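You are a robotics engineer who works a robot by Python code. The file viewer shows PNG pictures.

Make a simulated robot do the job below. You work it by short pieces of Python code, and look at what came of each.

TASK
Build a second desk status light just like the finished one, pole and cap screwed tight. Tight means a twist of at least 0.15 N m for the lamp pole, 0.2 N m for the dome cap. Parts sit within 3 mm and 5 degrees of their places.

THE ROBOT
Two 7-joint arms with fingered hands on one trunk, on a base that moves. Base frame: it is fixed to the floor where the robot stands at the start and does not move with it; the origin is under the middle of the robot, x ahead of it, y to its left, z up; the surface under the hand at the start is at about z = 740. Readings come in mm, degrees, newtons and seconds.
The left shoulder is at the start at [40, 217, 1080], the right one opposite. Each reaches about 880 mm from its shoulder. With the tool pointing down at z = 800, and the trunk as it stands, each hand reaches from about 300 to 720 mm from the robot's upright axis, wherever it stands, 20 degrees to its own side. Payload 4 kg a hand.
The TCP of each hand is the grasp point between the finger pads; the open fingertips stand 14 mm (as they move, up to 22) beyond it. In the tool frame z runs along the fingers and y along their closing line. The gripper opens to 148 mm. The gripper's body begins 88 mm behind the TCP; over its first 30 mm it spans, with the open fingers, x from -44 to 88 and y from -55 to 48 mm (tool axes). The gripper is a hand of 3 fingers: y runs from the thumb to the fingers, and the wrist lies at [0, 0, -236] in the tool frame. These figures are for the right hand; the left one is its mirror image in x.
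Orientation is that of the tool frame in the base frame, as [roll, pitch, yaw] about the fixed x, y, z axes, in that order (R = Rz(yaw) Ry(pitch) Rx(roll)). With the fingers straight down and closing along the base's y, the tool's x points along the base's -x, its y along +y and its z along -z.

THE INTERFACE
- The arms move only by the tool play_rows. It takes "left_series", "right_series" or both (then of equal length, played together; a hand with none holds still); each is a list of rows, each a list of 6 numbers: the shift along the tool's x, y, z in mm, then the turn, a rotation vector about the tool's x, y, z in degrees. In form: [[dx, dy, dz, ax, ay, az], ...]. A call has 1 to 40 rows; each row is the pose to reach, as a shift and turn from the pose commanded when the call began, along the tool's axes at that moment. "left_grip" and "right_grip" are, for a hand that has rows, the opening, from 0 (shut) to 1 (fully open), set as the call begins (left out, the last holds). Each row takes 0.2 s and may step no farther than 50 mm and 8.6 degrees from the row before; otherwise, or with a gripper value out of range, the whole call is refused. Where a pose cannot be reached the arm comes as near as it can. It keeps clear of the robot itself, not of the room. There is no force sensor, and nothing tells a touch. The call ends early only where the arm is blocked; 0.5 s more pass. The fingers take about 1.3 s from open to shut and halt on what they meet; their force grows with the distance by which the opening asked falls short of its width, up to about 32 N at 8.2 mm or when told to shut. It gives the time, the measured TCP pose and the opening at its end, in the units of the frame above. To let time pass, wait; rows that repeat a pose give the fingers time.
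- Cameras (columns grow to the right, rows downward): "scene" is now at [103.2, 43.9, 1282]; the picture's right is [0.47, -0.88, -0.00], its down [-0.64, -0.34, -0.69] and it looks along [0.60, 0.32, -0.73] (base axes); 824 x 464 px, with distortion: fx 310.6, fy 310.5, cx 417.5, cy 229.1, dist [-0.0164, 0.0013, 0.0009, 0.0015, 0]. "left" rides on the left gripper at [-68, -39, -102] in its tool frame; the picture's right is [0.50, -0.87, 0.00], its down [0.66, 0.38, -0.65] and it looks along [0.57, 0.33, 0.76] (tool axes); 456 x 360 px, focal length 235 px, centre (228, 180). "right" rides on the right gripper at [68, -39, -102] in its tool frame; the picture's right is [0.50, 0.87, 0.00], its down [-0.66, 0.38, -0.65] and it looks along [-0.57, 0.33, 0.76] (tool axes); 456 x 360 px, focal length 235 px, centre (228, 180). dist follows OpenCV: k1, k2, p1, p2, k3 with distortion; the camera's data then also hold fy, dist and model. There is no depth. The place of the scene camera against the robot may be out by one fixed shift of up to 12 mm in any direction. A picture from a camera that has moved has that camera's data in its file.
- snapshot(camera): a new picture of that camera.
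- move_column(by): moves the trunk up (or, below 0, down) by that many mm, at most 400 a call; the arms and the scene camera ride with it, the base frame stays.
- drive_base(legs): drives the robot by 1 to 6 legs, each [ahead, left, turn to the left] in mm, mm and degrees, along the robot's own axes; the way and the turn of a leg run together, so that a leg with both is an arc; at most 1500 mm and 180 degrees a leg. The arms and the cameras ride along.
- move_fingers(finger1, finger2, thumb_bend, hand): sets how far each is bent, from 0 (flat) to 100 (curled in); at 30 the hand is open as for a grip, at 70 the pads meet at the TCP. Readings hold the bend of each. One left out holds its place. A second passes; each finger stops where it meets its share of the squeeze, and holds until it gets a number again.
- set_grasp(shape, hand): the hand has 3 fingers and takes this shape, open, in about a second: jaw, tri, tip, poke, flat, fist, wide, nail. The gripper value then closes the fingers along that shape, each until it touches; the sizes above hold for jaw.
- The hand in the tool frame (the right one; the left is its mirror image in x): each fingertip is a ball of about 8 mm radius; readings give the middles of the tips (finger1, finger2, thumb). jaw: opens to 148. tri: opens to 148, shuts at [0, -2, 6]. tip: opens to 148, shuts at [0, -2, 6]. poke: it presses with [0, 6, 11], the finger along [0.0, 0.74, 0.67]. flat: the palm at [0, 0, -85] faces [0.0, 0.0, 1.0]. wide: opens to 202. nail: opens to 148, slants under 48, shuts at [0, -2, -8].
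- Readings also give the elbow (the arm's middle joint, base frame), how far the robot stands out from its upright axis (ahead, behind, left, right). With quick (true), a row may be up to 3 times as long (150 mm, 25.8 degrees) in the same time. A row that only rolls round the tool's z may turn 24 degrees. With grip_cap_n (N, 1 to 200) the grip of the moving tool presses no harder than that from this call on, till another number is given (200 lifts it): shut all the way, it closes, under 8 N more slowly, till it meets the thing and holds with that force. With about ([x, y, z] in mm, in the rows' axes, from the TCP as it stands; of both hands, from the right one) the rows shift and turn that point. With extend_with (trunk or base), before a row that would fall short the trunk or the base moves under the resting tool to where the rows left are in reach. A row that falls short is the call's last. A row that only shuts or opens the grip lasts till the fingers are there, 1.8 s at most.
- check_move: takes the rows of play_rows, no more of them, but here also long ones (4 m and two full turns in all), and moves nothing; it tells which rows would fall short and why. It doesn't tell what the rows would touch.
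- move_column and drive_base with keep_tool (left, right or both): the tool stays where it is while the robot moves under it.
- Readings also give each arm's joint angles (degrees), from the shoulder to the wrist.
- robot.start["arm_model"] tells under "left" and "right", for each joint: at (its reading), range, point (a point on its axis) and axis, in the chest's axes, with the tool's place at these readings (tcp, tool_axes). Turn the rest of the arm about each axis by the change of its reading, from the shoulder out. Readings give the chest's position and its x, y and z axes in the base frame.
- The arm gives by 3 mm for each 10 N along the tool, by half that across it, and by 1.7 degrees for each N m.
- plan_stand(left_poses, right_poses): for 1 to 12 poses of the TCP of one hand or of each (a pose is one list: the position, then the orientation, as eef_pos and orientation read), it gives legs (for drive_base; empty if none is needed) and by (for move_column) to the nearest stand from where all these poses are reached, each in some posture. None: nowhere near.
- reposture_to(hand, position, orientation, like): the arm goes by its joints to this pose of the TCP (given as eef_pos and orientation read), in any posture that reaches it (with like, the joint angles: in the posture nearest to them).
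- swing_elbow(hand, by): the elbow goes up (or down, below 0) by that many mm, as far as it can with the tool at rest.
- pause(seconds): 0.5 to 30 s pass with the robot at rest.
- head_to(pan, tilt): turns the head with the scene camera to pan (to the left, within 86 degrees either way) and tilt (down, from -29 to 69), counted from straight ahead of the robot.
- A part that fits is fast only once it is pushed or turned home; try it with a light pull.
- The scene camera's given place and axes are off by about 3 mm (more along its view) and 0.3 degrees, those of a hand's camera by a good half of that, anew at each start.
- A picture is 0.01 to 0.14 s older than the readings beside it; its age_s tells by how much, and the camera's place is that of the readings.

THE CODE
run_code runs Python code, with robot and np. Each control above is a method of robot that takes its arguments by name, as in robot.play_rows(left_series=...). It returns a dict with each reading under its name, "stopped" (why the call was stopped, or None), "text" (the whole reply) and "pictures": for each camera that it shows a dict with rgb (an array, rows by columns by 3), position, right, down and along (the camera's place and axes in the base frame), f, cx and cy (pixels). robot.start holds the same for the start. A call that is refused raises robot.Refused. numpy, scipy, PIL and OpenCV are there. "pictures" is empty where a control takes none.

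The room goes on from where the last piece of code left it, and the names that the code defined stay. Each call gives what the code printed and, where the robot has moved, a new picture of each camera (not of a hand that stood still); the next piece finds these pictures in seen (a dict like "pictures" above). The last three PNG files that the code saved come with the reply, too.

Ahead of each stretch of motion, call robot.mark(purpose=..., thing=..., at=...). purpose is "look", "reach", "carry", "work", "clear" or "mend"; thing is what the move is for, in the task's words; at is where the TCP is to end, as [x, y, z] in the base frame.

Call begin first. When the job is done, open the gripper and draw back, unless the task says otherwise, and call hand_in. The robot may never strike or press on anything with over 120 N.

Request:
begin()

```text
The code runs in /workdir/runs/start0.
time: 0.0
left_eef_pos: [356.6, 381.0, 1016.1]
left_orientation: [-180.0, -0.2, 180.0]
left_grip_width: 147.7
left_shape: jaw
left_bend: [30.0, 30.0, 30.0]
left_fingertips: [[-71.2, 40.8, 5.7], [71.0, 40.3, 5.5], [-0.6, -82.8, 5.8]]
left_joint angles: [109.5, 71.9, -78.2, 117.4, -131.2, 149.8, -101.3]
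left_elbow: [171.6, 554.6, 1134.3]
right_eef_pos: [451.7, 13.1, 991.8]
right_orientation: [180.0, -0.1, 179.8]
right_grip_width: 148.1
right_shape: jaw
right_bend: [30.0, 30.0, 30.0]
right_fingertips: [[71.1, 41.5, 5.9], [-70.5, 41.5, 6.4], [-0.3, -82.2, 6.4]]
right_joint angles: [106.9, 11.4, -85.3, 93.0, -113.6, 119.4, 132.9]
right_elbow: [386.5, -259.5, 1186.7]
trunk travel left (down, up): [-250.0, 256.0]
robot x, y, heading: [0.6, -0.7, -0.1]
stands out: [535.0, 276.0, 627.0, 315.0]
chest position: [4.7, 1.8, 1078.9]
chest axes: [[1.0, 0.0, -0.004], [0.0, 1.0, -0.0018], [0.004, 0.0018, 1.0]]
head pan, tilt: [28.1, 46.5]
at 0 s; pictures: scene, right, left
```

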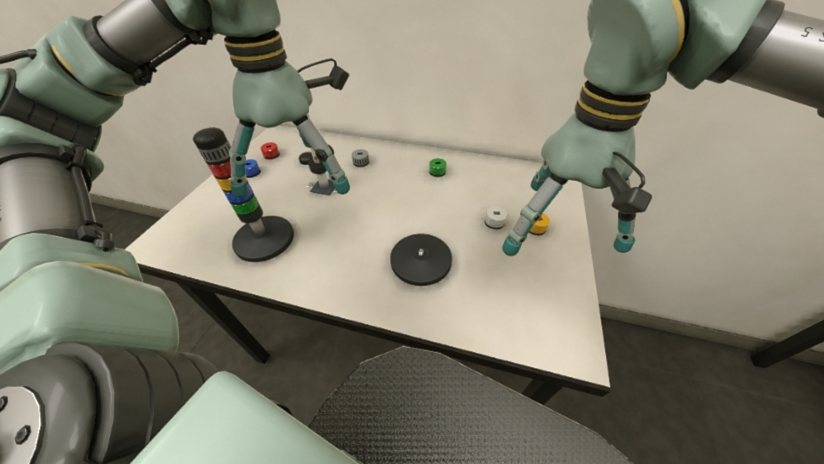

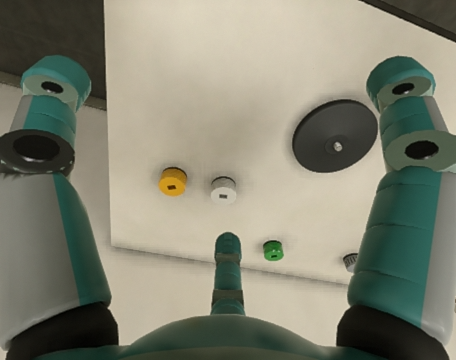

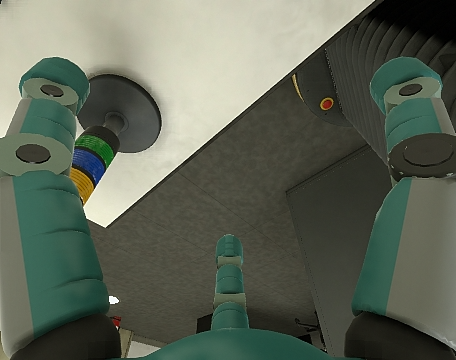

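```python
from PIL import Image
import cv2, os, json
print(robot.start.keys())
P=robot.start['pictures']
for k,v in P.items():
    print(k,{a:b for a,b in v.items() if a!='rgb'})
print(robot.start['arm_model'])
def crop(rgb,box,s,name):
    im=Image.fromarray(rgb).crop(box); im=im.resize((int(im.width*s),int(im.height*s)),Image.BICUBIC); im.save(name)
crop(P['scene']['rgb'],(170,110,400,280),5,'a.png')
crop(P['scene']['rgb'],(370,130,600,300),5,'b.png')
crop(P['right']['rgb'],(130,80,400,300),4,'c.png')
print(os.listdir('.'))
```

```text
dict_keys(['stopped', 'text', 'time', 'left_eef_pos', 'left_orientation', 'left_grip_width', 'left_shape', 'left_bend', 'left_fingertips', 'left_joint angles', 'left_elbow', 'right_eef_pos', 'right_orientation', 'right_grip_width', 'right_shape', 'right_bend', 'right_fingertips', 'right_joint angles', 'right_elbow', 'trunk travel left (down, up)', 'robot x, y, heading', 'stands out', 'chest position', 'chest axes', 'head pan, tilt', 'pictures', 'arm_model'])
scene {'position': array([ 103.2,   43.9, 1282. ]), 'right': array([ 4.707e-01, -8.823e-01, -3.000e-04]), 'down': array([-0.6426, -0.3426, -0.6853]), 'along': array([ 0.6046,  0.3228, -0.7282]), 'f': 310.6, 'cx': 417.5, 'cy': 229.1, 'fy': 310.5, 'dist': array([-0.0164,  0.0013,  0.0009,  0.0015,  0.    ]), 'model': 'radial', 'age_s': 0.039}
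right {'position': array([ 384.4,  -27.5, 1094.8]), 'right': array([-0.4976,  0.8674,  0.0014]), 'down': array([0.6573, 0.376 , 0.6531]), 'along': array([ 0.566 ,  0.3259, -0.7573]), 'f': 234.8, 'cx': 228.0, 'cy': 180.0, 'age_s': 0.024}
left {'position': array([ 424.3,  341.7, 1116.6]), 'right': array([-5.013e-01, -8.653e-01,  8.000e-04]), 'down': array([-0.6544,  0.3798,  0.6538]), 'along': array([-0.566 ,  0.3273, -0.7567]), 'f': 234.8, 'cx': 228.0, 'cy': 180.0, 'age_s': 0.03}
{'left': {'at': [109.54, 71.87, -78.22, 117.37, -131.18, 149.84, -101.26], 'range': [[-66.0, 170.0], [-23.0, 147.0], [-147.0, 147.0], [2.0, 144.0], [-164.0, 164.0], [-164.0, 164.0], [-172.0, 172.0]], 'point': [[35.6, 144.5, 1.2], [35.6, 214.6, 1.4], [67.7, 318.7, 13.1], [166.8, 552.5, 55.6], [237.5, 510.7, 101.1], [347.3, 376.9, 176.7], [347.7, 377.0, 121.7]], 'axis': [[0.0, -1.0, -0.0018], [-0.3383, -0.0017, 0.941], [-0.2928, -0.9502, -0.107], [0.5137, -0.062, -0.8557], [-0.5815, 0.7082, -0.4004], [-0.1726, 0.8479, 0.5012], [-0.0071, -0.0027, 1.0]], 'slides': [False, False, False, False, False, False, False], 'tcp': [349.0, 377.5, -58.9], 'tool_axes': [[-1.0, -0.0001, -0.0071], [-0.0001, 1.0, 0.0027], [0.0071, 0.0027, -1.0]]}, 'right': {'at': [106.85, 11.37, -85.29, 93.01, -113.63, 119.43, 132.93], 'range': [[-66.0, 170.0], [-23.0, 147.0], [-147.0, 147.0], [2.0, 144.0], [-164.0, 164.0], [-164.0, 164.0], [-172.0, 172.0]], 'point': [[35.6, -148.3, 0.7], [35.6, -218.5, 0.6], [138.3, -240.2, 32.1], [382.8, -261.3, 109.8], [421.4, -178.1, 129.6], [443.0, 8.1, 152.7], [443.3, 8.4, 97.7]], 'axis': [[0.0, -1.0, -0.0018], [0.2938, 0.0017, -0.9559], [0.9371, -0.1976, 0.2877], [-0.3083, -0.0822, 0.9477], [0.1143, 0.9858, 0.1227], [-0.5851, 0.6376, -0.5012], [0.0059, 0.0039, -1.0]], 'slides': [False, False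, False, False, False, False, False], 'tcp': [444.4, 9.1, -82.9], 'tool_axes': [[-1.0, 0.0028, -0.0059], [0.0028, 1.0, 0.0039], [0.0059, 0.0039, -1.0]]}}
['now.json', '.link', '.new', 'a.png', '.mark', 'c.png', '.shown', 'printed.txt', 'pics', 'b.png']
at 0 s; pictures: a.png, b.png, c.png
```

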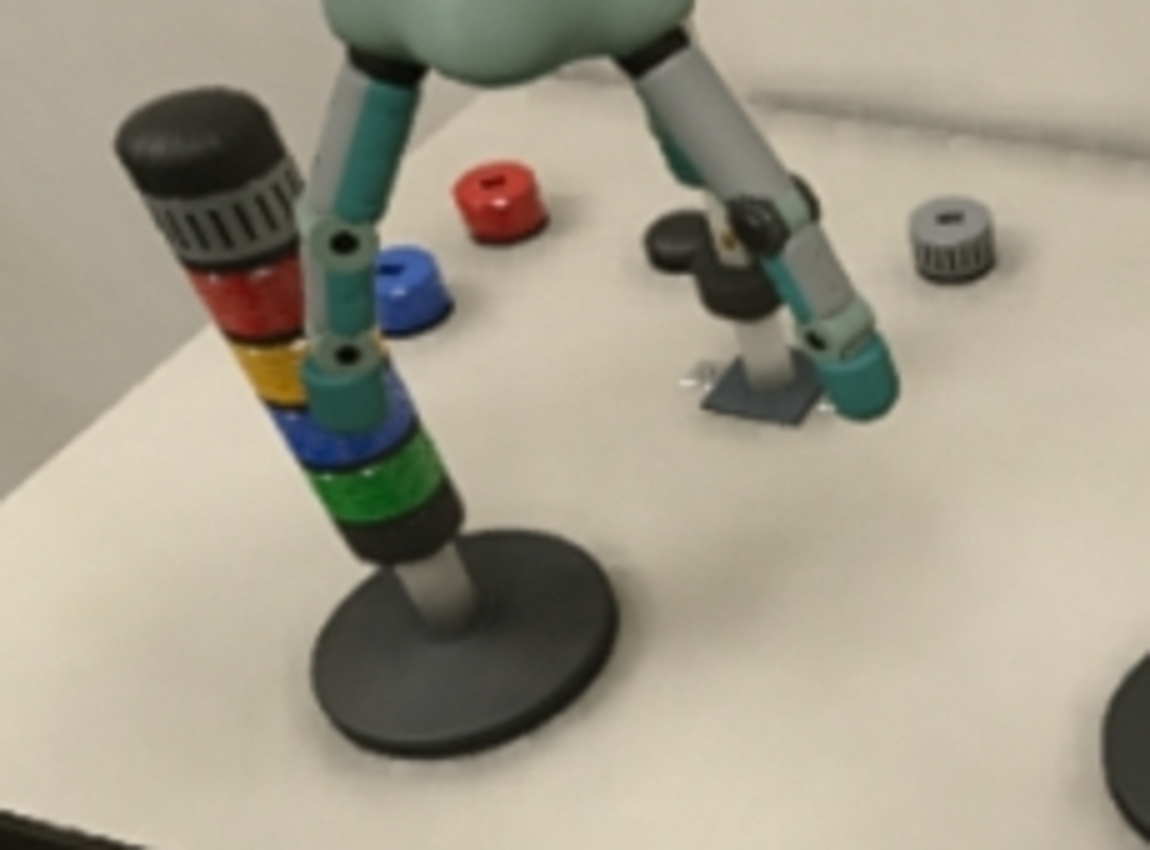

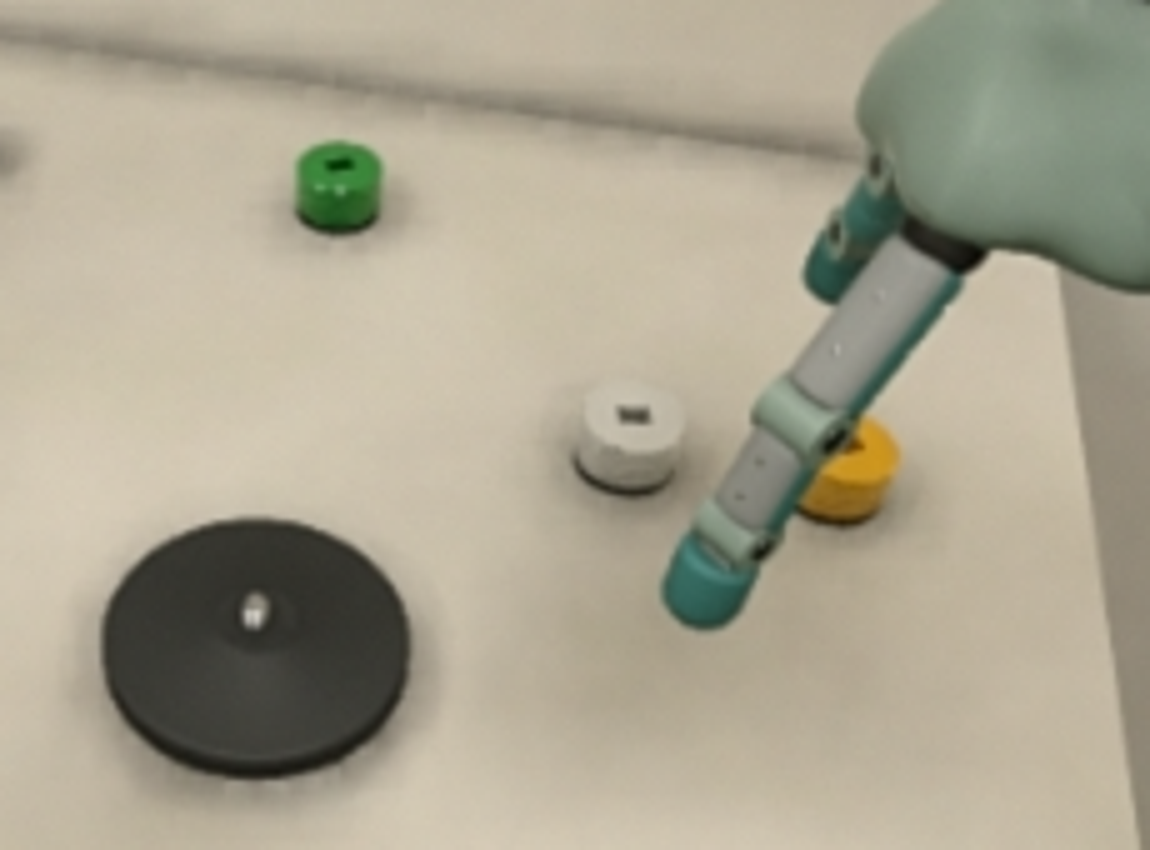

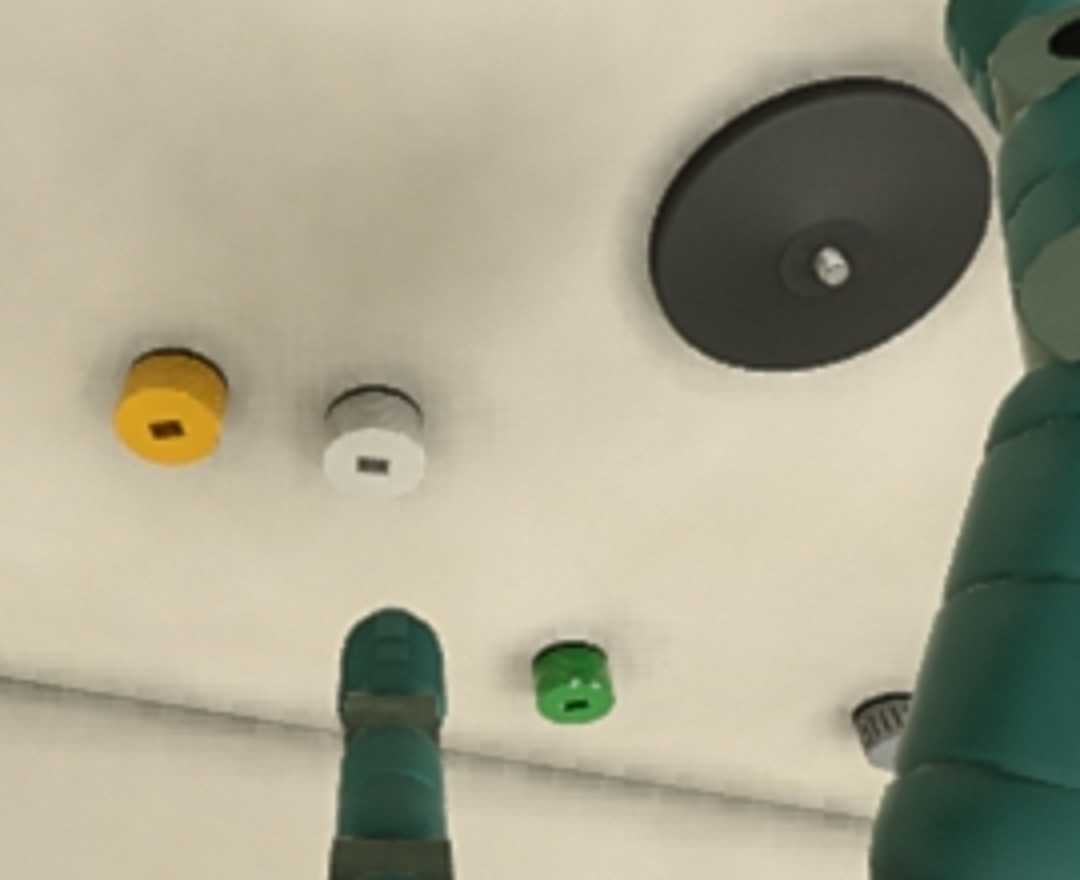

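```python
from scipy.spatial.transform import Rotation as Rot
from scipy.optimize import least_squares
np.set_printoptions(precision=2,suppress=True,linewidth=150)
def camR(c): return np.array([c['right'],c['down'],c['along']],float)
def Kof(c): return np.array([[c['f'],0,c['cx']],[0,c.get('fy',c['f']),c['cy']],[0,0,1.]])
def ray(c,u,v):
    if 'dist' in c and c['dist'] is not None:
        p=cv2.undistortPoints(np.array([[[u,v]]],float),Kof(c),np.array(c['dist'],float))[0,0]
    else: p=[(u-c['cx'])/c['f'],(v-c['cy'])/c['f']]
    d=camR(c).T@np.array([p[0],p[1],1.]); return d/np.linalg.norm(d)
def hit(c,u,v,z):
    d=ray(c,u,v); p=np.array(c['position'],float); return p+d*(z-p[2])/d[2]
def proj(c,X):
    X=np.atleast_2d(np.array(X,float)); q=(X-np.array(c['position']))@camR(c).T
    x=q[:,0]/q[:,2]; y=q[:,1]/q[:,2]
    if 'dist' in c and c['dist'] is not None:
        k1,k2,p1,p2,k3=c['dist']; r2=x*x+y*y; s=1+k1*r2+k2*r2**2+k3*r2**3
        x,y=x*s+2*p1*x*y+p2*(r2+2*x*x), y*s+p1*(r2+2*y*y)+2*p2*x*y
    return np.c_[c['f']*x+c['cx'],c.get('fy',c['f'])*y+c['cy']]
def tri(obs):
    A=np.zeros((3,3));b=np.zeros(3)
    for c,u,v in obs:
        d=ray(c,u,v);M=np.eye(3)-np.outer(d,d);A+=M;b+=M@np.array(c['position'])
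    X=np.linalg.solve(A,b)
    return X,[ (proj(c,X)[0]-[u,v]).round(2) for c,u,v in obs]
S0=P['scene'];R0=P['right'];L0=P['left']
def cp(box,s,x,y): return (box[0]+x/s-0.5,box[1]+y/s-0.5)
A=(170,110);B=(370,130);C=(130,80)
print('stud',tri([(S0,*cp(B,5,256,603)),(R0,*cp(C,4,834,270))]))
print('white hole',tri([(S0,*cp(B,5,633,414)),(R0,*cp(C,4,373,465))]))
print('green hole',tri([(S0,*cp(B,5,340,164)),(R0,*cp(C,4,576,705))]))
print('yel hole',tri([(S0,*cp(B,5,850,445)),(R0,*cp(C,4,167,429))]))
for n,xy in dict(red=(493,182),blue=(391,269),grey=(950,217)).items(): print(n,hit(S0,*cp(A,5,*xy),765))
print('cap',hit(S0,*cp(A,5,685,235),760))
print('stand',hit(S0,*cp(A,5,768,385),745))
print('model base',hit(S0,*cp(A,5,465,640),750))
print('table corners',[hit(S0,u,v,740) for u,v in [(610,387),(124,252),(578,163),(275,124)]])
crop(P['left']['rgb'],(0,40,220,260),4,'c.png')
crop(P['scene']['rgb'],(290,135,360,205),12,'a.png')
```

```text
stud (array([478.08, 235.99, 767.35]), [array([0.14, 0.52]), array([0.14, 0.71])])
white hole (array([687.38, 134.44, 748.35]), [array([0.05, 0.44]), array([0.05, 0.54])])
green hole (array([803.88, 351.6 , 757.25]), [array([ 0.07, -0.38]), array([ 0.05, -0.43])])
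yel hole (array([720.36,  33.72, 744.53]), [array([0.16, 0.56]), array([0.17, 0.7 ])])
red [626.87 846.65 765.  ]
blue [532.18 828.61 765.  ]
grey [726.56 572.87 765.  ]
cap [643.16 707.   760.  ]
stand [568.84 585.43 745.  ]
model base [353.25 583.1  750.  ]
table corners [array([ 389.1 , -158.27,  740.  ]), array([175.47, 842.01, 740.  ]), array([1021.95,  -13.08,  740.  ]), array([767.97, 973.85, 740.  ])]
at 0 s; pictures: c.png, a.png
```

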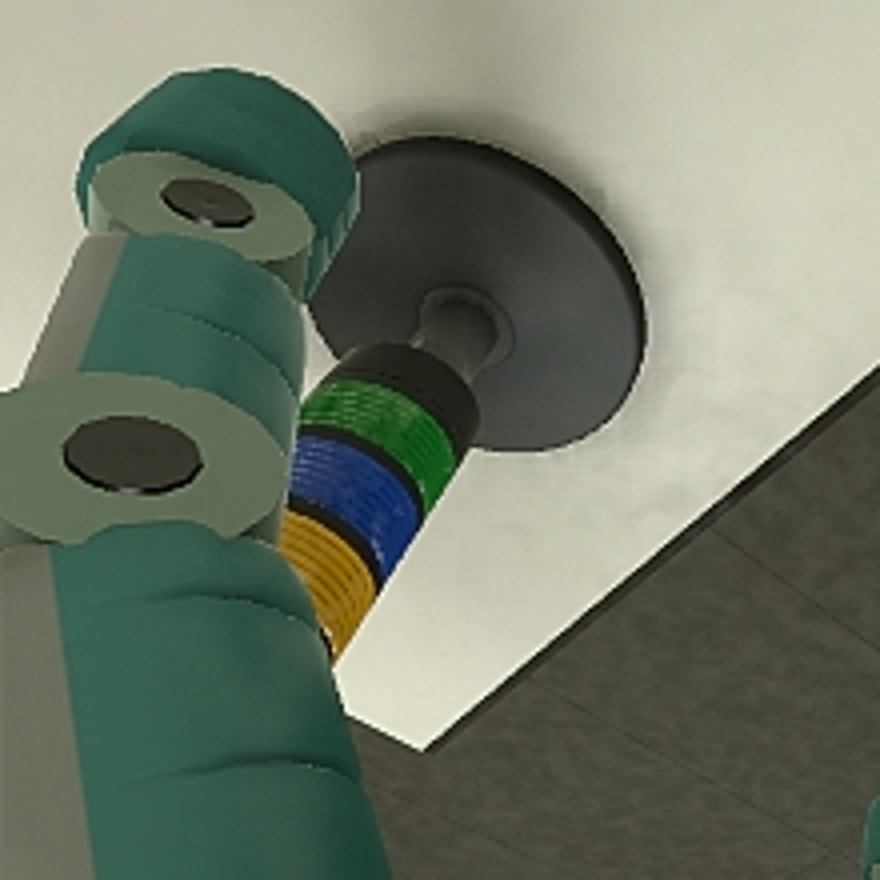

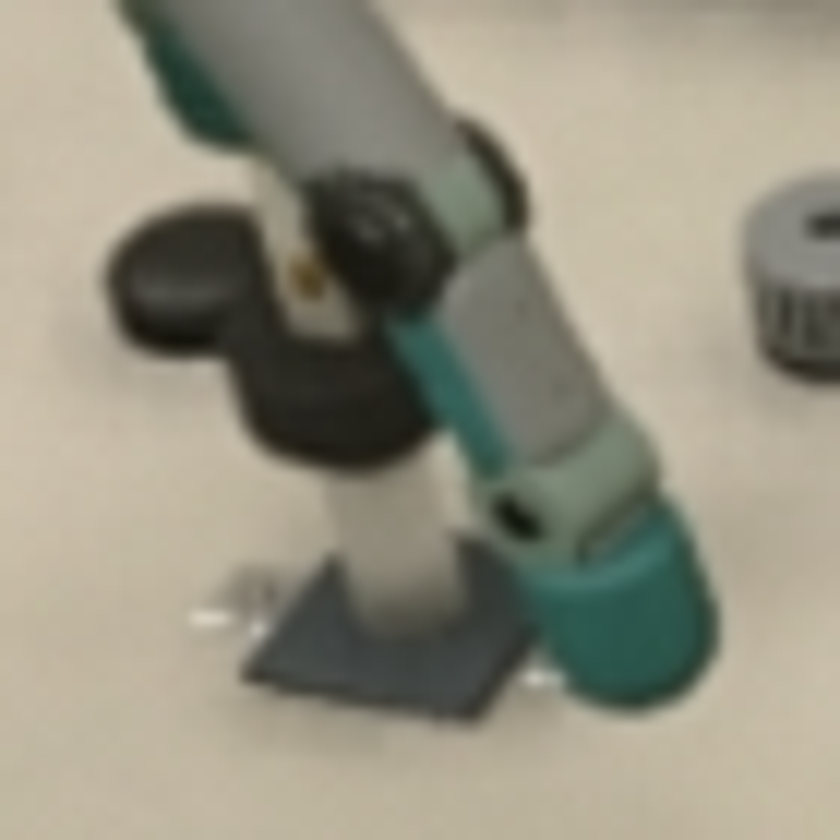

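```python
from PIL import ImageDraw
def Rm(o): return Rot.from_euler('xyz',o,degrees=True).as_matrix()
def pose(r,h): return np.array(r[h+'_eef_pos'],float),Rm(r[h+'_orientation'])
def over(c,box,s,name,curves=[],pts=[],gain=1.0,gamma=1.0):
    rgb=(255*np.clip((c['rgb']/255.*gain),0,1)**gamma).astype(np.uint8)
    im=Image.fromarray(rgb).crop(box); im=im.resize((int(im.width*s),int(im.height*s)),Image.BICUBIC)
    d=ImageDraw.Draw(im)
    f=lambda X:(proj(c,X)+0.5-np.array(box[:2]))*s
    for cv in curves: d.line([tuple(p) for p in f(cv)],fill=(255,0,255),width=1)
    for p in pts:
        q=f(p)[0]; d.line([q[0]-5,q[1],q[0]+5,q[1]],fill=(255,0,0)); d.line([q[0],q[1]-5,q[0],q[1]+5],fill=(255,0,0))
    im.save(name)
def circ(x,y,z,r,n=48):
    t=np.linspace(0,2*np.pi,n+1); return np.c_[x+r*np.cos(t),y+r*np.sin(t),np.full(n+1,z)]
pts=[]
for h in('left','right'):
    p,R=pose(robot.start,h)
    for t in robot.start[h+'_fingertips']: pts.append(p+R@np.array(t))
over(S0,(170,110,400,280),5,'a.png',pts=pts)
over(S0,(470,140,680,280),5,'b.png',pts=pts)
over(R0,(0,0,456,360),2,'c.png',pts=pts[3:])
print(tri([(S0,*cp(A,5,446,612)),(L0,*cp((0,40),4,467,326))]))
```

```text
(array([359.37, 596.47, 755.22]), [array([0.9 , 0.32]), array([-0.52,  1.12])])
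at 0 s; pictures: a.png, b.png, c.png
```

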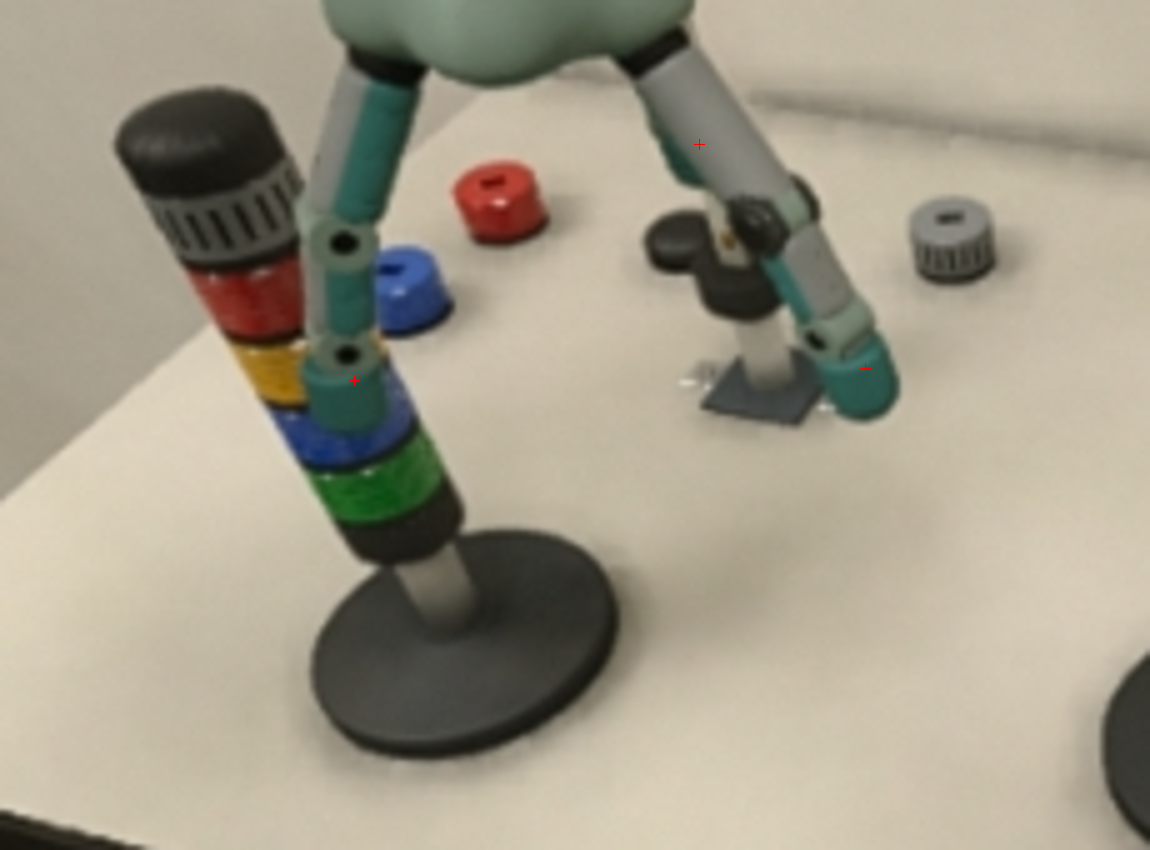

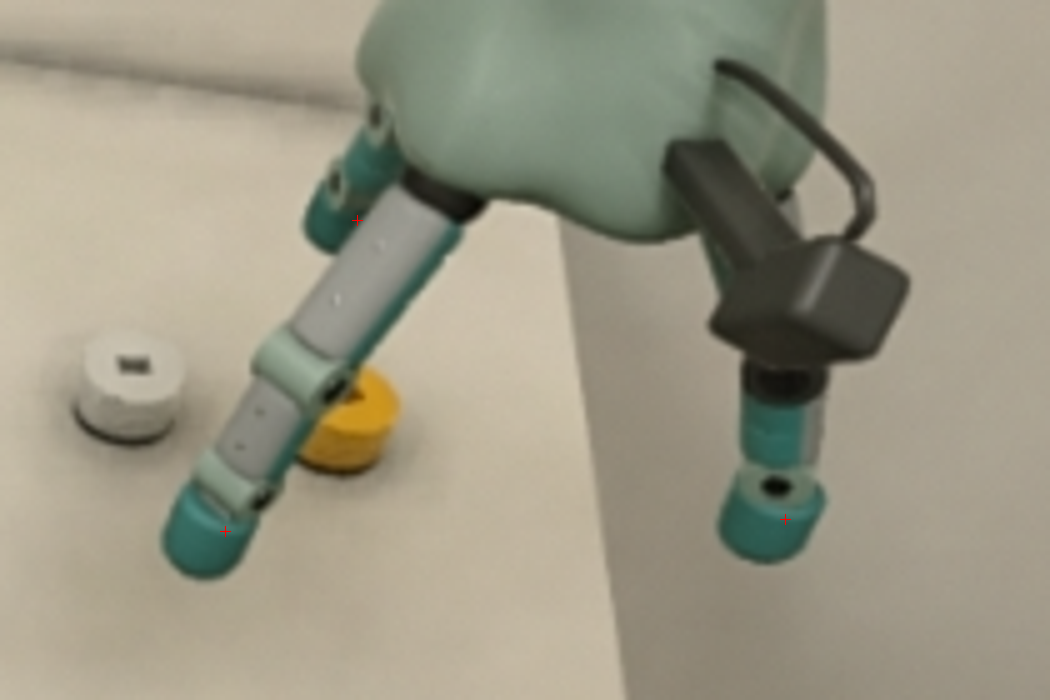

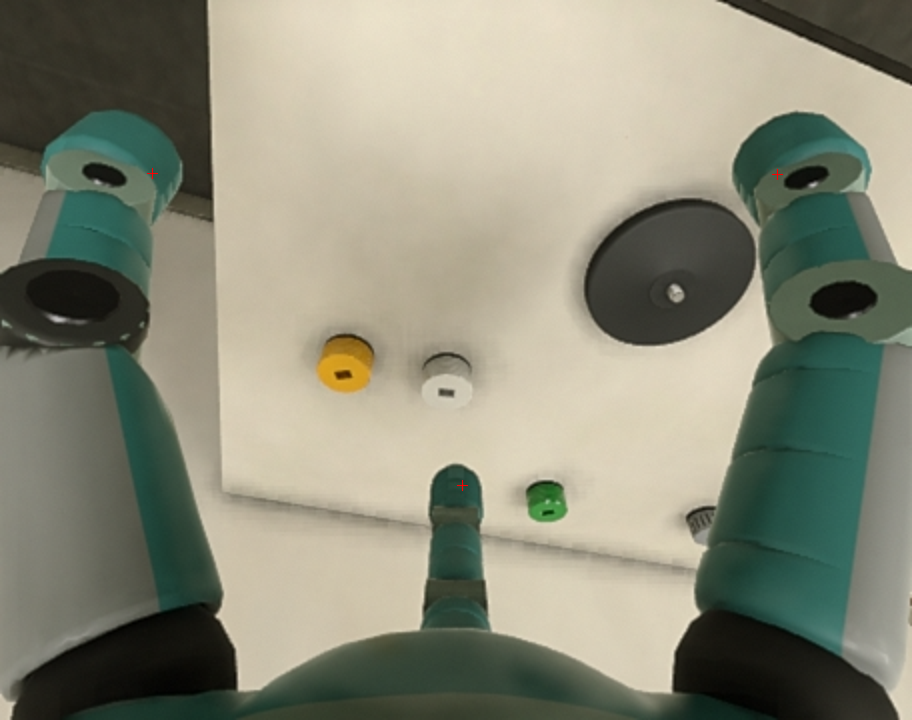

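```python
for h in('left','right'):
    p,R=pose(robot.start,h); c=P[h]
    print(h,R.T@(c['position']-p)); print(np.round(camR(c)@R,4).tolist())
# scene shift from finger tips (visual cap centres; ball sits ~3 mm inboard)
obs=[cp(A,5,857,378),cp(A,5,346,392),cp((470,140),5,209,535),cp((470,140),5,335,220),cp((470,140),5,770,520)]
X=[]
for h,i in(('left',2),('left',1),('right',0),('right',1),('right',2)):
    p,R=pose(robot.start,h);t=np.array(robot.start[h+'_fingertips'][i]); t[:2]*=1.04; X.append(p+R@t)
print(proj(S0,X),obs)
def sh(c,d): c=dict(c); c['position']=np.array(c['position'])+d; return c
r=least_squares(lambda d:(proj(sh(S0,d),X)-obs).ravel(),np.zeros(3)); print(r.x,r.fun)
dS=r.x; S=sh(S0,dS)
print('stud',tri([(S,*cp(B,5,256,603)),(R0,*cp(C,4,834,270))]))
print('white hole',tri([(S,*cp(B,5,633,414)),(R0,*cp(C,4,373,465))]))
print('green hole',tri([(S,*cp(B,5,340,164)),(R0,*cp(C,4,576,705))]))
print('yel hole',tri([(S,*cp(B,5,850,445)),(R0,*cp(C,4,167,429))]))
M,_=tri([(S,*cp(A,5,446,612)),(L0,*cp((0,40),4,467,326))]);print(M,_)
over(S,(170,110,400,280),5,'a.png',curves=[circ(M[0],M[1],z,25) for z in(810,835,860,885,910,935,960,985)]+[circ(M[0],M[1],740,70)])
over(L0,(0,40,220,260),4,'b.png',curves=[circ(M[0],M[1],z,25) for z in(810,835,860,885,910,935,960,985)]+[circ(M[0],M[1],740,70)])
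```

```text
left [ -67.35  -39.3  -100.74]
[[0.5013, -0.8653, 0.0009], [0.6567, 0.3798, -0.6515], [0.5634, 0.3273, 0.7587]]
right [  67.34  -40.83 -102.88]
[[0.5006, 0.8657, -0.0005], [-0.6548, 0.3783, -0.6542], [-0.5662, 0.3279, 0.7563]]
[[344.58 183.98]
 [237.92 186.47]
 [512.73 246.82]
 [540.26 182.22]
 [629.48 244.43]] [(340.9, 185.1), (238.7, 187.9), (511.3, 246.5), (536.5, 183.5), (623.5, 243.5)]
[-1.57 -4.4   4.17] [ 2.36 -0.32 -0.77 -0.66 -2.38  0.34  0.37 -0.54  0.67  0.99]
stud (array([476.41, 231.66, 772.21]), [array([0.09, 0.34]), array([0.09, 0.47])])
white hole (array([676.34, 128.55, 761.08]), [array([0.05, 0.46]), array([0.05, 0.59])])
green hole (array([797.22, 345.14, 763.92]), [array([-0.  , -0.02]), array([-0.01, -0.01])])
yel hole (array([699.8 ,  29.83, 765.61]), [array([0.12, 0.42]), array([0.13, 0.55])])
[359.52 595.95 755.83] [array([0.86, 0.3 ]), array([-0.5 ,  1.08])]
at 0 s; pictures: a.png, b.png
```

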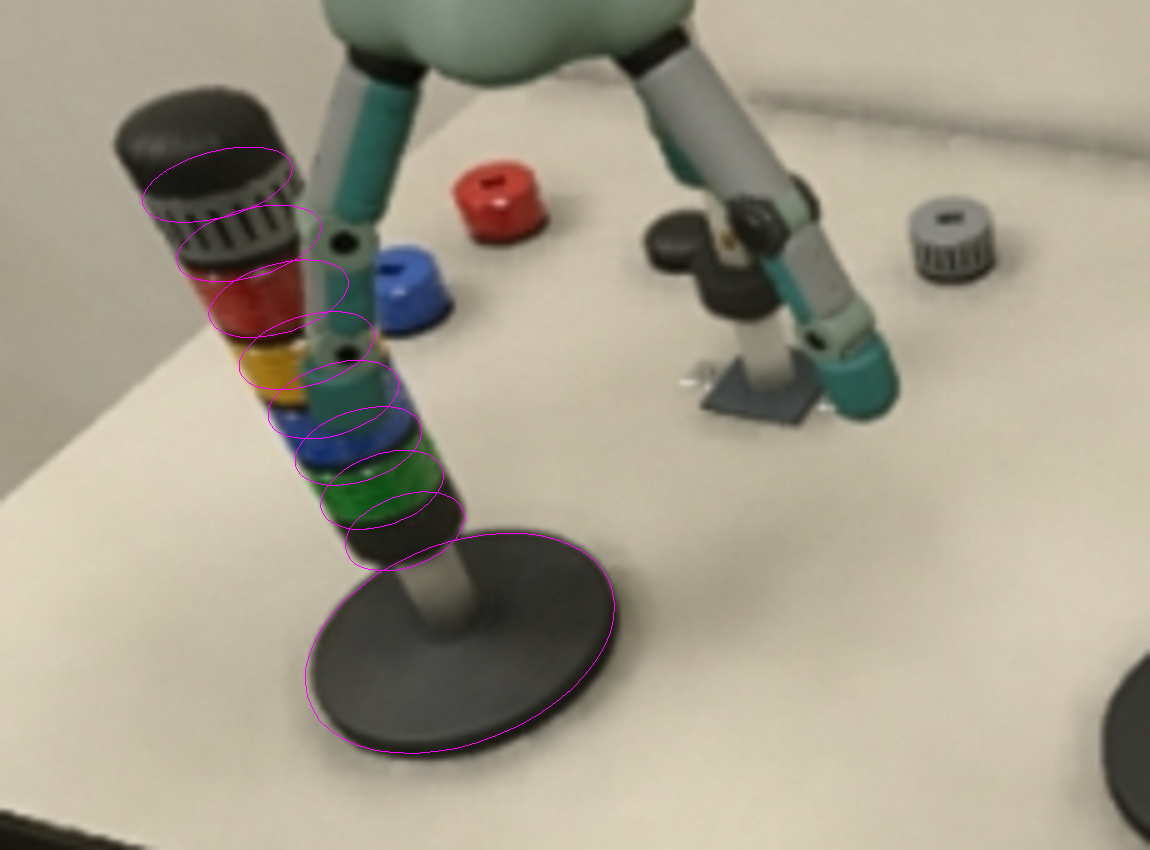

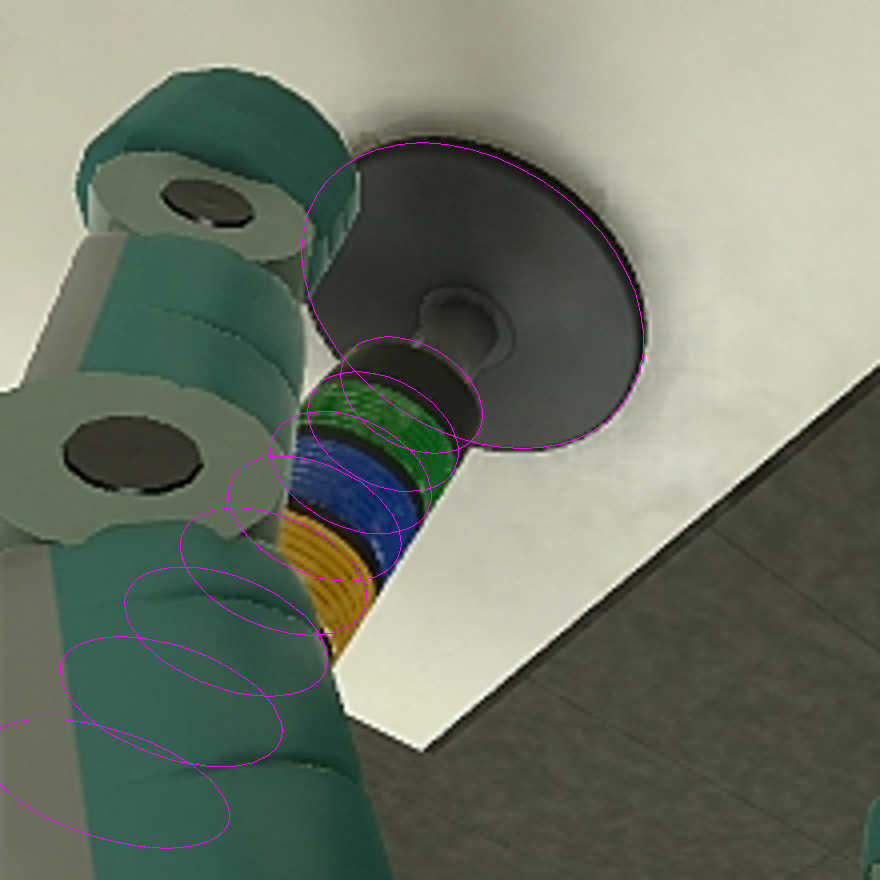

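```python
over(S,(100,230,700,464),2,'a.png',gamma=0.6)
over(L0,(200,0,456,200),4,'b.png',gamma=0.5)
obj={}
for n,xy in dict(red=(493,182),blue=(391,269),grey=(950,217)).items(): obj[n]=hit(S,*cp(A,5,*xy),769)
obj['cap']=hit(S,*cp(A,5,688,232),760)
obj['pole']=hit(S,*cp(A,5,768,381),745)
obj['green']=hit(S,*cp(B,5,340,164),769); obj['yellow']=hit(S,*cp(B,5,850,445),769); obj['white']=hit(S,*cp(B,5,633,414),769)
obj['base']=np.array([476.4,231.7,772]); obj['model']=M
for k,v in obj.items(): print(k,v)
print('table corners',[hit(S,u,v,740) for u,v in [(610,387),(124,252),(578,163),(275,124)]])
def ps(n,z,yaw=180): return [float(obj[n][0]),float(obj[n][1]),z,180,0,yaw]
print(robot.plan_stand(left_poses=[ps('red',765),ps('blue',765),ps('grey',765),ps('cap',755),ps('pole',930),ps('base',1040),ps('base',930)],right_poses=[ps('green',765),ps('yellow',765),ps('base',1040),ps('base',930)]))
```

```text
red [625.46 842.52 769.  ]
blue [530.75 824.47 769.  ]
grey [725.19 568.65 769.  ]
cap [649.19 708.49 760.  ]
pole [573.62 587.54 745.  ]
green [790.46 342.17 769.  ]
yellow [697.24  30.49 769.  ]
white [669.23 127.86 769.  ]
base [476.4 231.7 772. ]
model [359.52 595.95 755.83]
table corners [array([ 389.73, -164.23,  740.  ]), array([174.45, 843.75, 740.  ]), array([1027.45,  -17.92,  740.  ]), array([771.51, 976.61, 740.  ])]
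{'stopped': None, 'text': 'legs: None\nby: None', 'legs': None, 'by': None, 'pictures': {}}
at 0 s; pictures: scene, a.png, b.png
```

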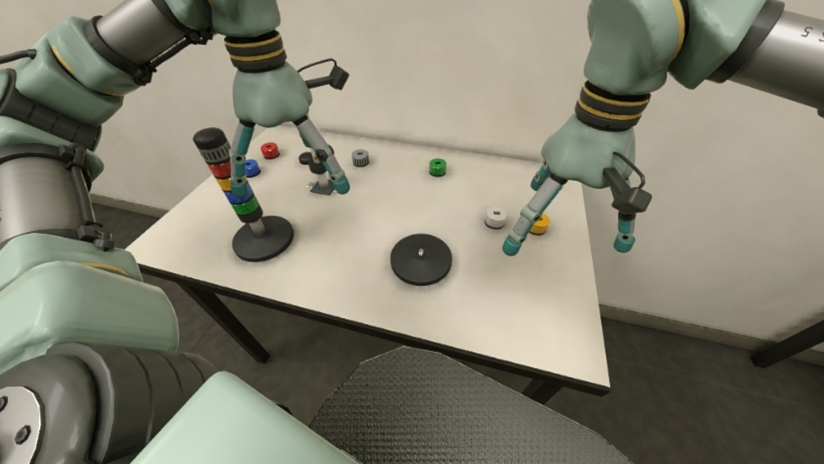

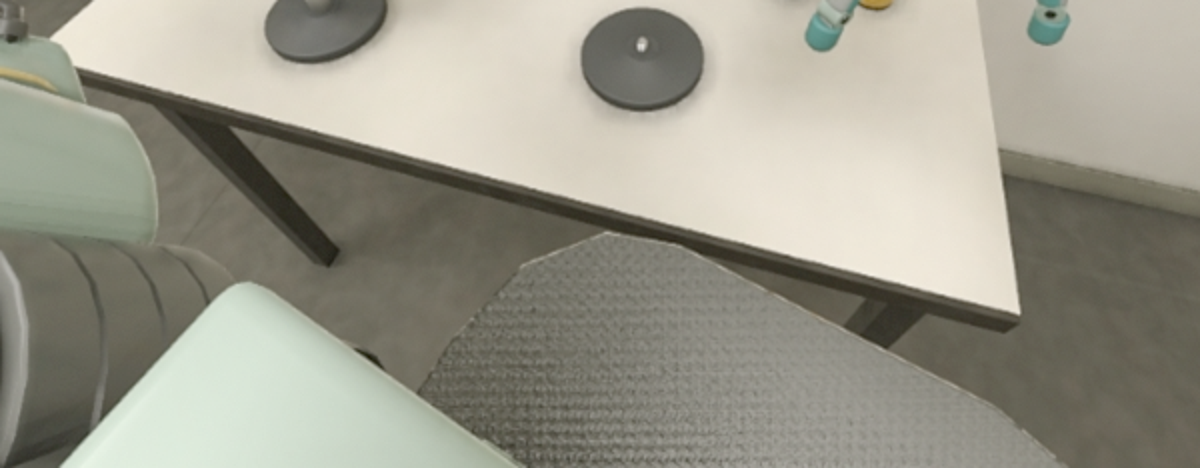

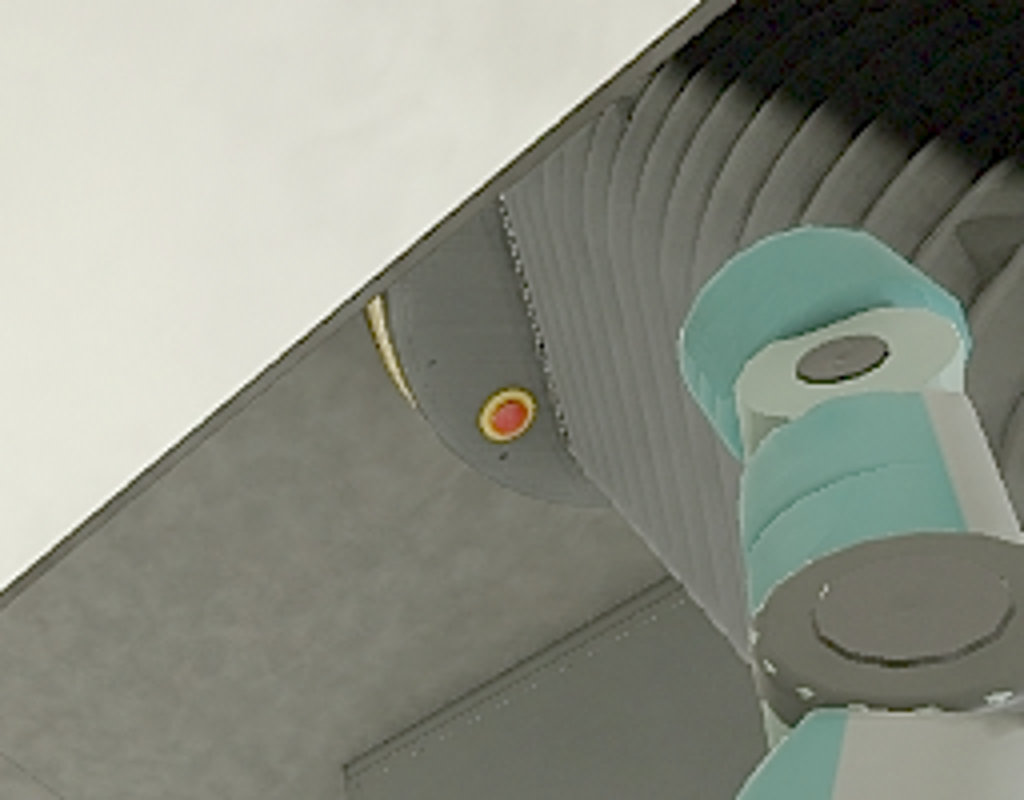

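```python
D=(200,0)
for z in (200,250,300,350,400):
    o=[hit(L0,*cp(D,4,*p),z) for p in [(385,300),(415,400),(470,462),(540,497),(610,507)]]
    b=[hit(L0,*cp(D,4,*p),z) for p in [(500,195),(570,450)]]
    print(z,[np.hypot(*q[:2]).round() for q in o],[q[:2].round() for q in o],[q[:2].round() for q in b])
for z in (1050,1100,1130,1160):
    print(z,[hit(S,u,v,z)[:2].round() for u,v in [(405,347),(440,352),(360,363),(310,425),(600,433)]])
over(L0,(320,0,456,100),8,'b.png',gamma=0.35,curves=[[[x,y,z] for x,y in[(-130,130),(130,130),(130,-130)]] for z in (500,600,700,800)])
for nm in ('red','grey'): print(nm,robot.plan_stand(left_poses=[ps(nm,765),ps('base',1040)])['text'])
print(robot.plan_stand(right_poses=[ps('green',765),ps('base',1040)])['text'])
print(robot.plan_stand(left_poses=[ps('red',765),ps('blue',765),ps('grey',765),ps('cap',755),ps('pole',930),ps('base',1040),ps('base',930)])['text'])
print(robot.plan_stand(left_poses=[ps('pole',930),ps('base',930)],right_poses=[ps('green',765),ps('yellow',765),ps('base',1040)])['text'])
```

```text
200 [np.float64(267.0), np.float64(271.0), np.float64(275.0), np.float64(283.0), np.float64(292.0)] [array([ 61., 261.]), array([-45., 267.]), array([-138.,  238.]), array([-215.,  185.]), array([-265.,  123.])] [array([ 94., 145.]), array([-177.,  145.])]
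250 [np.float64(277.0), np.float64(272.0), np.float64(266.0), np.float64(264.0), np.float64(264.0)] [array([ 81., 265.]), array([-20., 271.]), array([-107.,  244.]), array([-180.,  193.]), array([-227.,  134.])] [array([112., 155.]), array([-144.,  156.])]
300 [np.float64(287.0), np.float64(275.0), np.float64(261.0), np.float64(249.0), np.float64(239.0)] [array([100., 269.]), array([  6., 275.]), array([-76., 250.]), array([-145.,  202.]), array([-189.,  146.])] [array([130., 166.]), array([-111.,  167.])]
350 [np.float64(299.0), np.float64(281.0), np.float64(259.0), np.float64(238.0), np.float64(219.0)] [array([120., 274.]), array([ 32., 279.]), array([-46., 255.]), array([-110.,  211.]), array([-152.,  158.])] [array([148., 177.]), array([-78., 177.])]
400 [np.float64(311.0), np.float64(289.0), np.float64(261.0), np.float64(232.0), np.float64(205.0)] [array([140., 278.]), array([ 57., 283.]), array([-15., 261.]), array([-75., 219.]), array([-114.,  170.])] [array([166., 188.]), array([-45., 188.])]
1050 [array([183.,  94.]), array([192.,  69.]), array([157., 118.]), array([108., 123.]), array([193., -46.])]
1100 [array([166.,  82.]), array([173.,  62.]), array([145., 101.]), array([107., 106.]), array([174., -28.])]
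1130 [array([156.,  76.]), array([162.,  59.]), array([138.,  91.]), array([106.,  95.]), array([162., -17.])]
1160 [array([145.,  69.]), array([150.,  55.]), array([131.,  81.]), array([105.,  84.]), array([150.,  -6.])]
red legs: [[0.0, 450.0, 0.0], [0.0, 0.0, -60.0]]
by: 0.0
grey legs: [[150.0, 150.0, 0.0]]
by: -200.0
legs: [[75.0, 150.0, 0.0], [0.0, 0.0, 90.0]]
by: 0.0
legs: [[75.0, 300.0, 0.0], [0.0, 0.0, -30.0]]
by: -200.0
legs: None
by: None
at 0 s; pictures: scene, b.png
```

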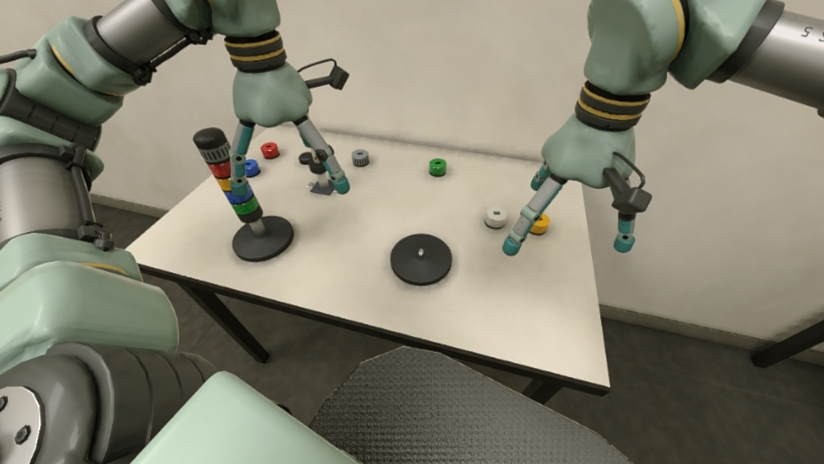

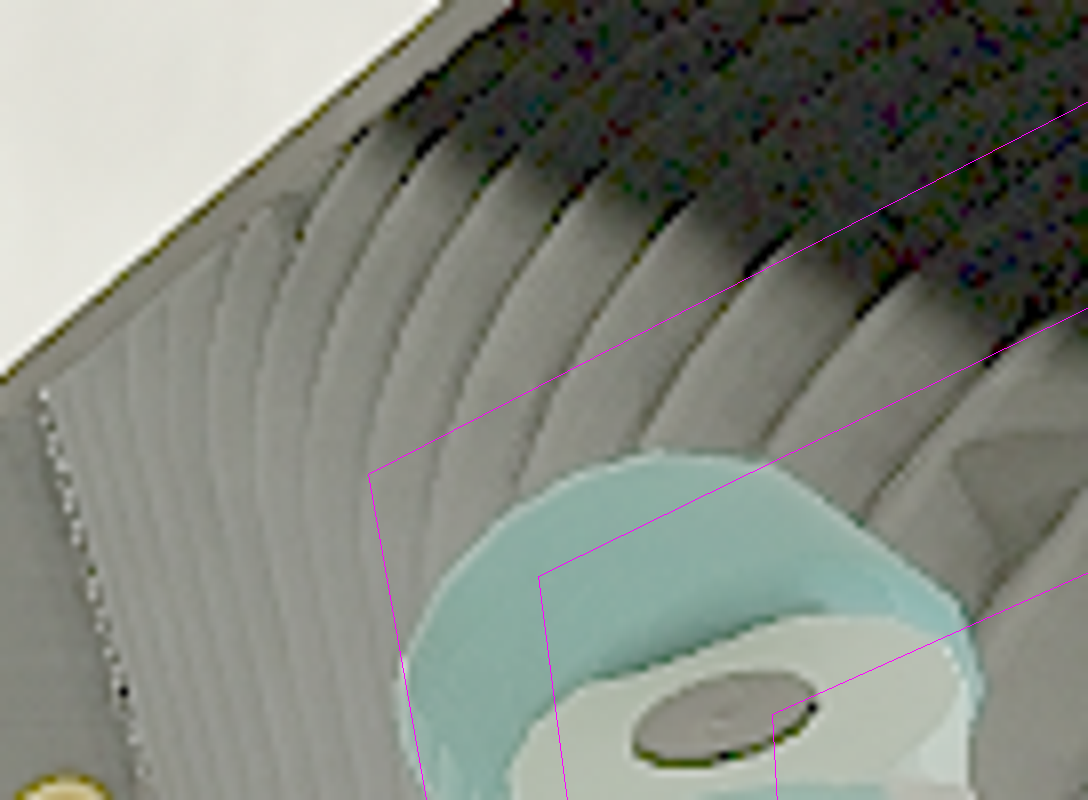

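```python
E=(320,0)
def hity(c,u,v,y):
    d=ray(c,u,v); p=np.array(c['position'],float); return p+d*(y-p[1])/d[1]
for rib in ([(385,700),(372,560),(370,470),(385,380),(420,290),(470,215),(515,155)],[(322,700),(308,540),(305,440),(318,350),(350,265),(400,185),(440,135)],[(275,700),(258,520),(256,420),(268,320),(300,235),(335,175),(370,128)]):
    for yy in (135,150):
        z=hity(L0,*cp(E,8,*rib[0]),yy)[2]
        print(round(z),[hit(L0,*cp(E,8,*p),z)[:2].round().tolist() for p in rib])
```

```text
495 [[54.0, 135.0], [102.0, 131.0], [129.0, 128.0], [152.0, 120.0], [171.0, 107.0], [184.0, 92.0], [192.0, 80.0]]
540 [[81.0, 150.0], [125.0, 147.0], [150.0, 143.0], [172.0, 136.0], [190.0, 124.0], [201.0, 111.0], [209.0, 99.0]]
437 [[30.0, 135.0], [89.0, 129.0], [121.0, 124.0], [146.0, 116.0], [166.0, 103.0], [180.0, 86.0], [187.0, 74.0]]
486 [[59.0, 150.0], [113.0, 145.0], [143.0, 140.0], [166.0, 132.0], [184.0, 120.0], [198.0, 105.0], [204.0, 93.0]]
385 [[10.0, 135.0], [80.0, 128.0], [114.0, 122.0], [143.0, 112.0], [163.0, 98.0], [175.0, 85.0], [182.0, 73.0]]
439 [[40.0, 150.0], [105.0, 143.0], [136.0, 138.0], [164.0, 129.0], [182.0, 116.0], [193.0, 104.0], [200.0, 92.0]]
at 0 s; pictures: none, as the robot has not moved
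```

```python
for x in (850,950,1050): print(x,robot.plan_stand(right_poses=[[x,-150,800,180,0,180]],left_poses=[[x,250,800,180,0,180]])['text'])
AM=robot.start['arm_model']
def fk(h,q):
    m=AM[h]; R=np.eye(3); t=np.zeros(3); pts=[]
    for i in range(7):
        a=np.array(m['axis'][i]);a=a/np.linalg.norm(a); p=np.array(m['point'][i])
        pts.append(R@p+t)
        Ri=Rot.from_rotvec(a*np.radians(q[i]-m['at'][i])).as_matrix()
        t=t+R@(p-Ri@p); R=R@Ri
    return R@np.array(m['tcp'])+t, R@np.array(m['tool_axes']).T, np.array(pts)
for h in ('left','right'):
    p,R,pts=fk(h,robot.start[h+'_joint angles']); Cx=np.array(robot.start['chest axes']).T
    print(Cx@p+robot.start['chest position'],robot.start[h+'_eef_pos'],Cx@pts[3]+robot.start['chest position'],robot.start[h+'_elbow'])
    best=0
    for q4 in (2,10,20,30,45):
        q=list(AM[h]['at']);q[3]=q4;pts=fk(h,q)[2];print(q4,np.linalg.norm(pts[5]-pts[1]).round(),end='; ')
    print()
print(robot.check_move(left_series=[[-400,0,0,0,0,0]])['text'])
```

```text
850 legs: [[675.0, -375.0, 0.0], [0.0, 0.0, 15.0]]
by: 0.0
950 legs: [[675.0, -375.0, 0.0]]
by: 0.0
1050 legs: [[750.0, -375.0, 0.0]]
by: 0.0
[ 353.49  379.34 1017.72] [356.6, 381.0, 1016.1] [ 171.59  554.47 1132.7 ] [171.6, 554.6, 1134.3]
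2 644.0; 10 646.0; 20 644.0; 30 637.0; 45 618.0; 
[448.96  10.61 994.56] [451.7, 13.1, 991.8] [ 387.83 -259.49 1187.93] [386.5, -259.5, 1186.7]
2 644.0; 10 646.0; 20 644.0; 30 637.0; 45 618.0; 
left hand would fall short: row 1 (row 1: the arm is stretched; short by 112.0 mm and 0.0 degrees; no clear posture reaches the last pose from here; it does with the base 200.0 mm ahead and 0.0 to the left; with extend_with the robot looks for a place from which the rows are in reach)
left fingertips at the last pose, as now bent (base frame): [[827.0, 421.0, 1011.0], [685.0, 421.0, 1011.0], [756.0, 298.0, 1011.0]]
at 0 s; pictures: scene
```

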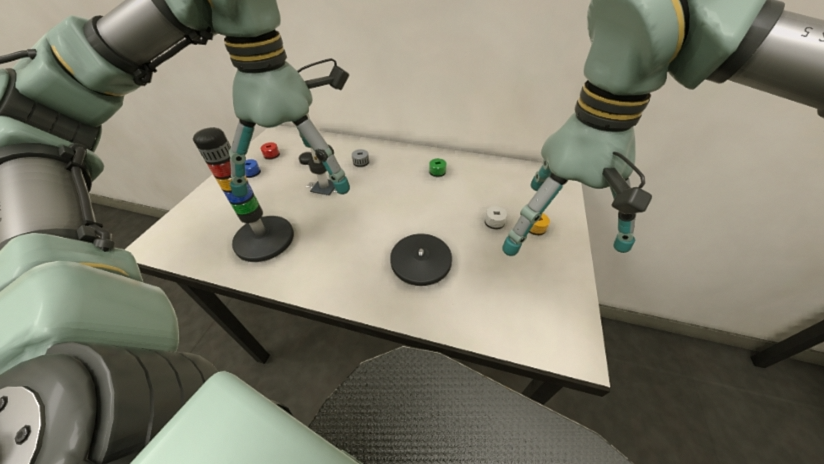

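```python
over(L0,(100,120,456,360),3,'a.png',gamma=0.55)
for p in [(286,191),(365,146),(322,335),(250,300),(150,330),(205,320),(120,320),(310,325)]:
    print(p,hit(L0,*p,0).round(),hit(L0,*p,740).round())
```

```text
(286, 191) [-684.  544.    0.] [ 50. 410. 740.]
(365, 146) [-578.   37.    0.] [ 86. 239. 740.]
(322, 335) [-3697.  1138.     0.] [-966.  610.  740.]
(250, 300) [-2080.  1505.     0.] [-420.  734.  740.]
(150, 330) [-2266.  3163.     0.] [-483. 1293.  740.]
(205, 320) [-2336.  2285.     0.] [-507.  997.  740.]
(120, 320) [-1782.  3236.     0.] [-320. 1318.  740.]
(310, 325) [-3202.  1164.     0.] [-799.  619.  740.]
at 0 s; pictures: a.png
```

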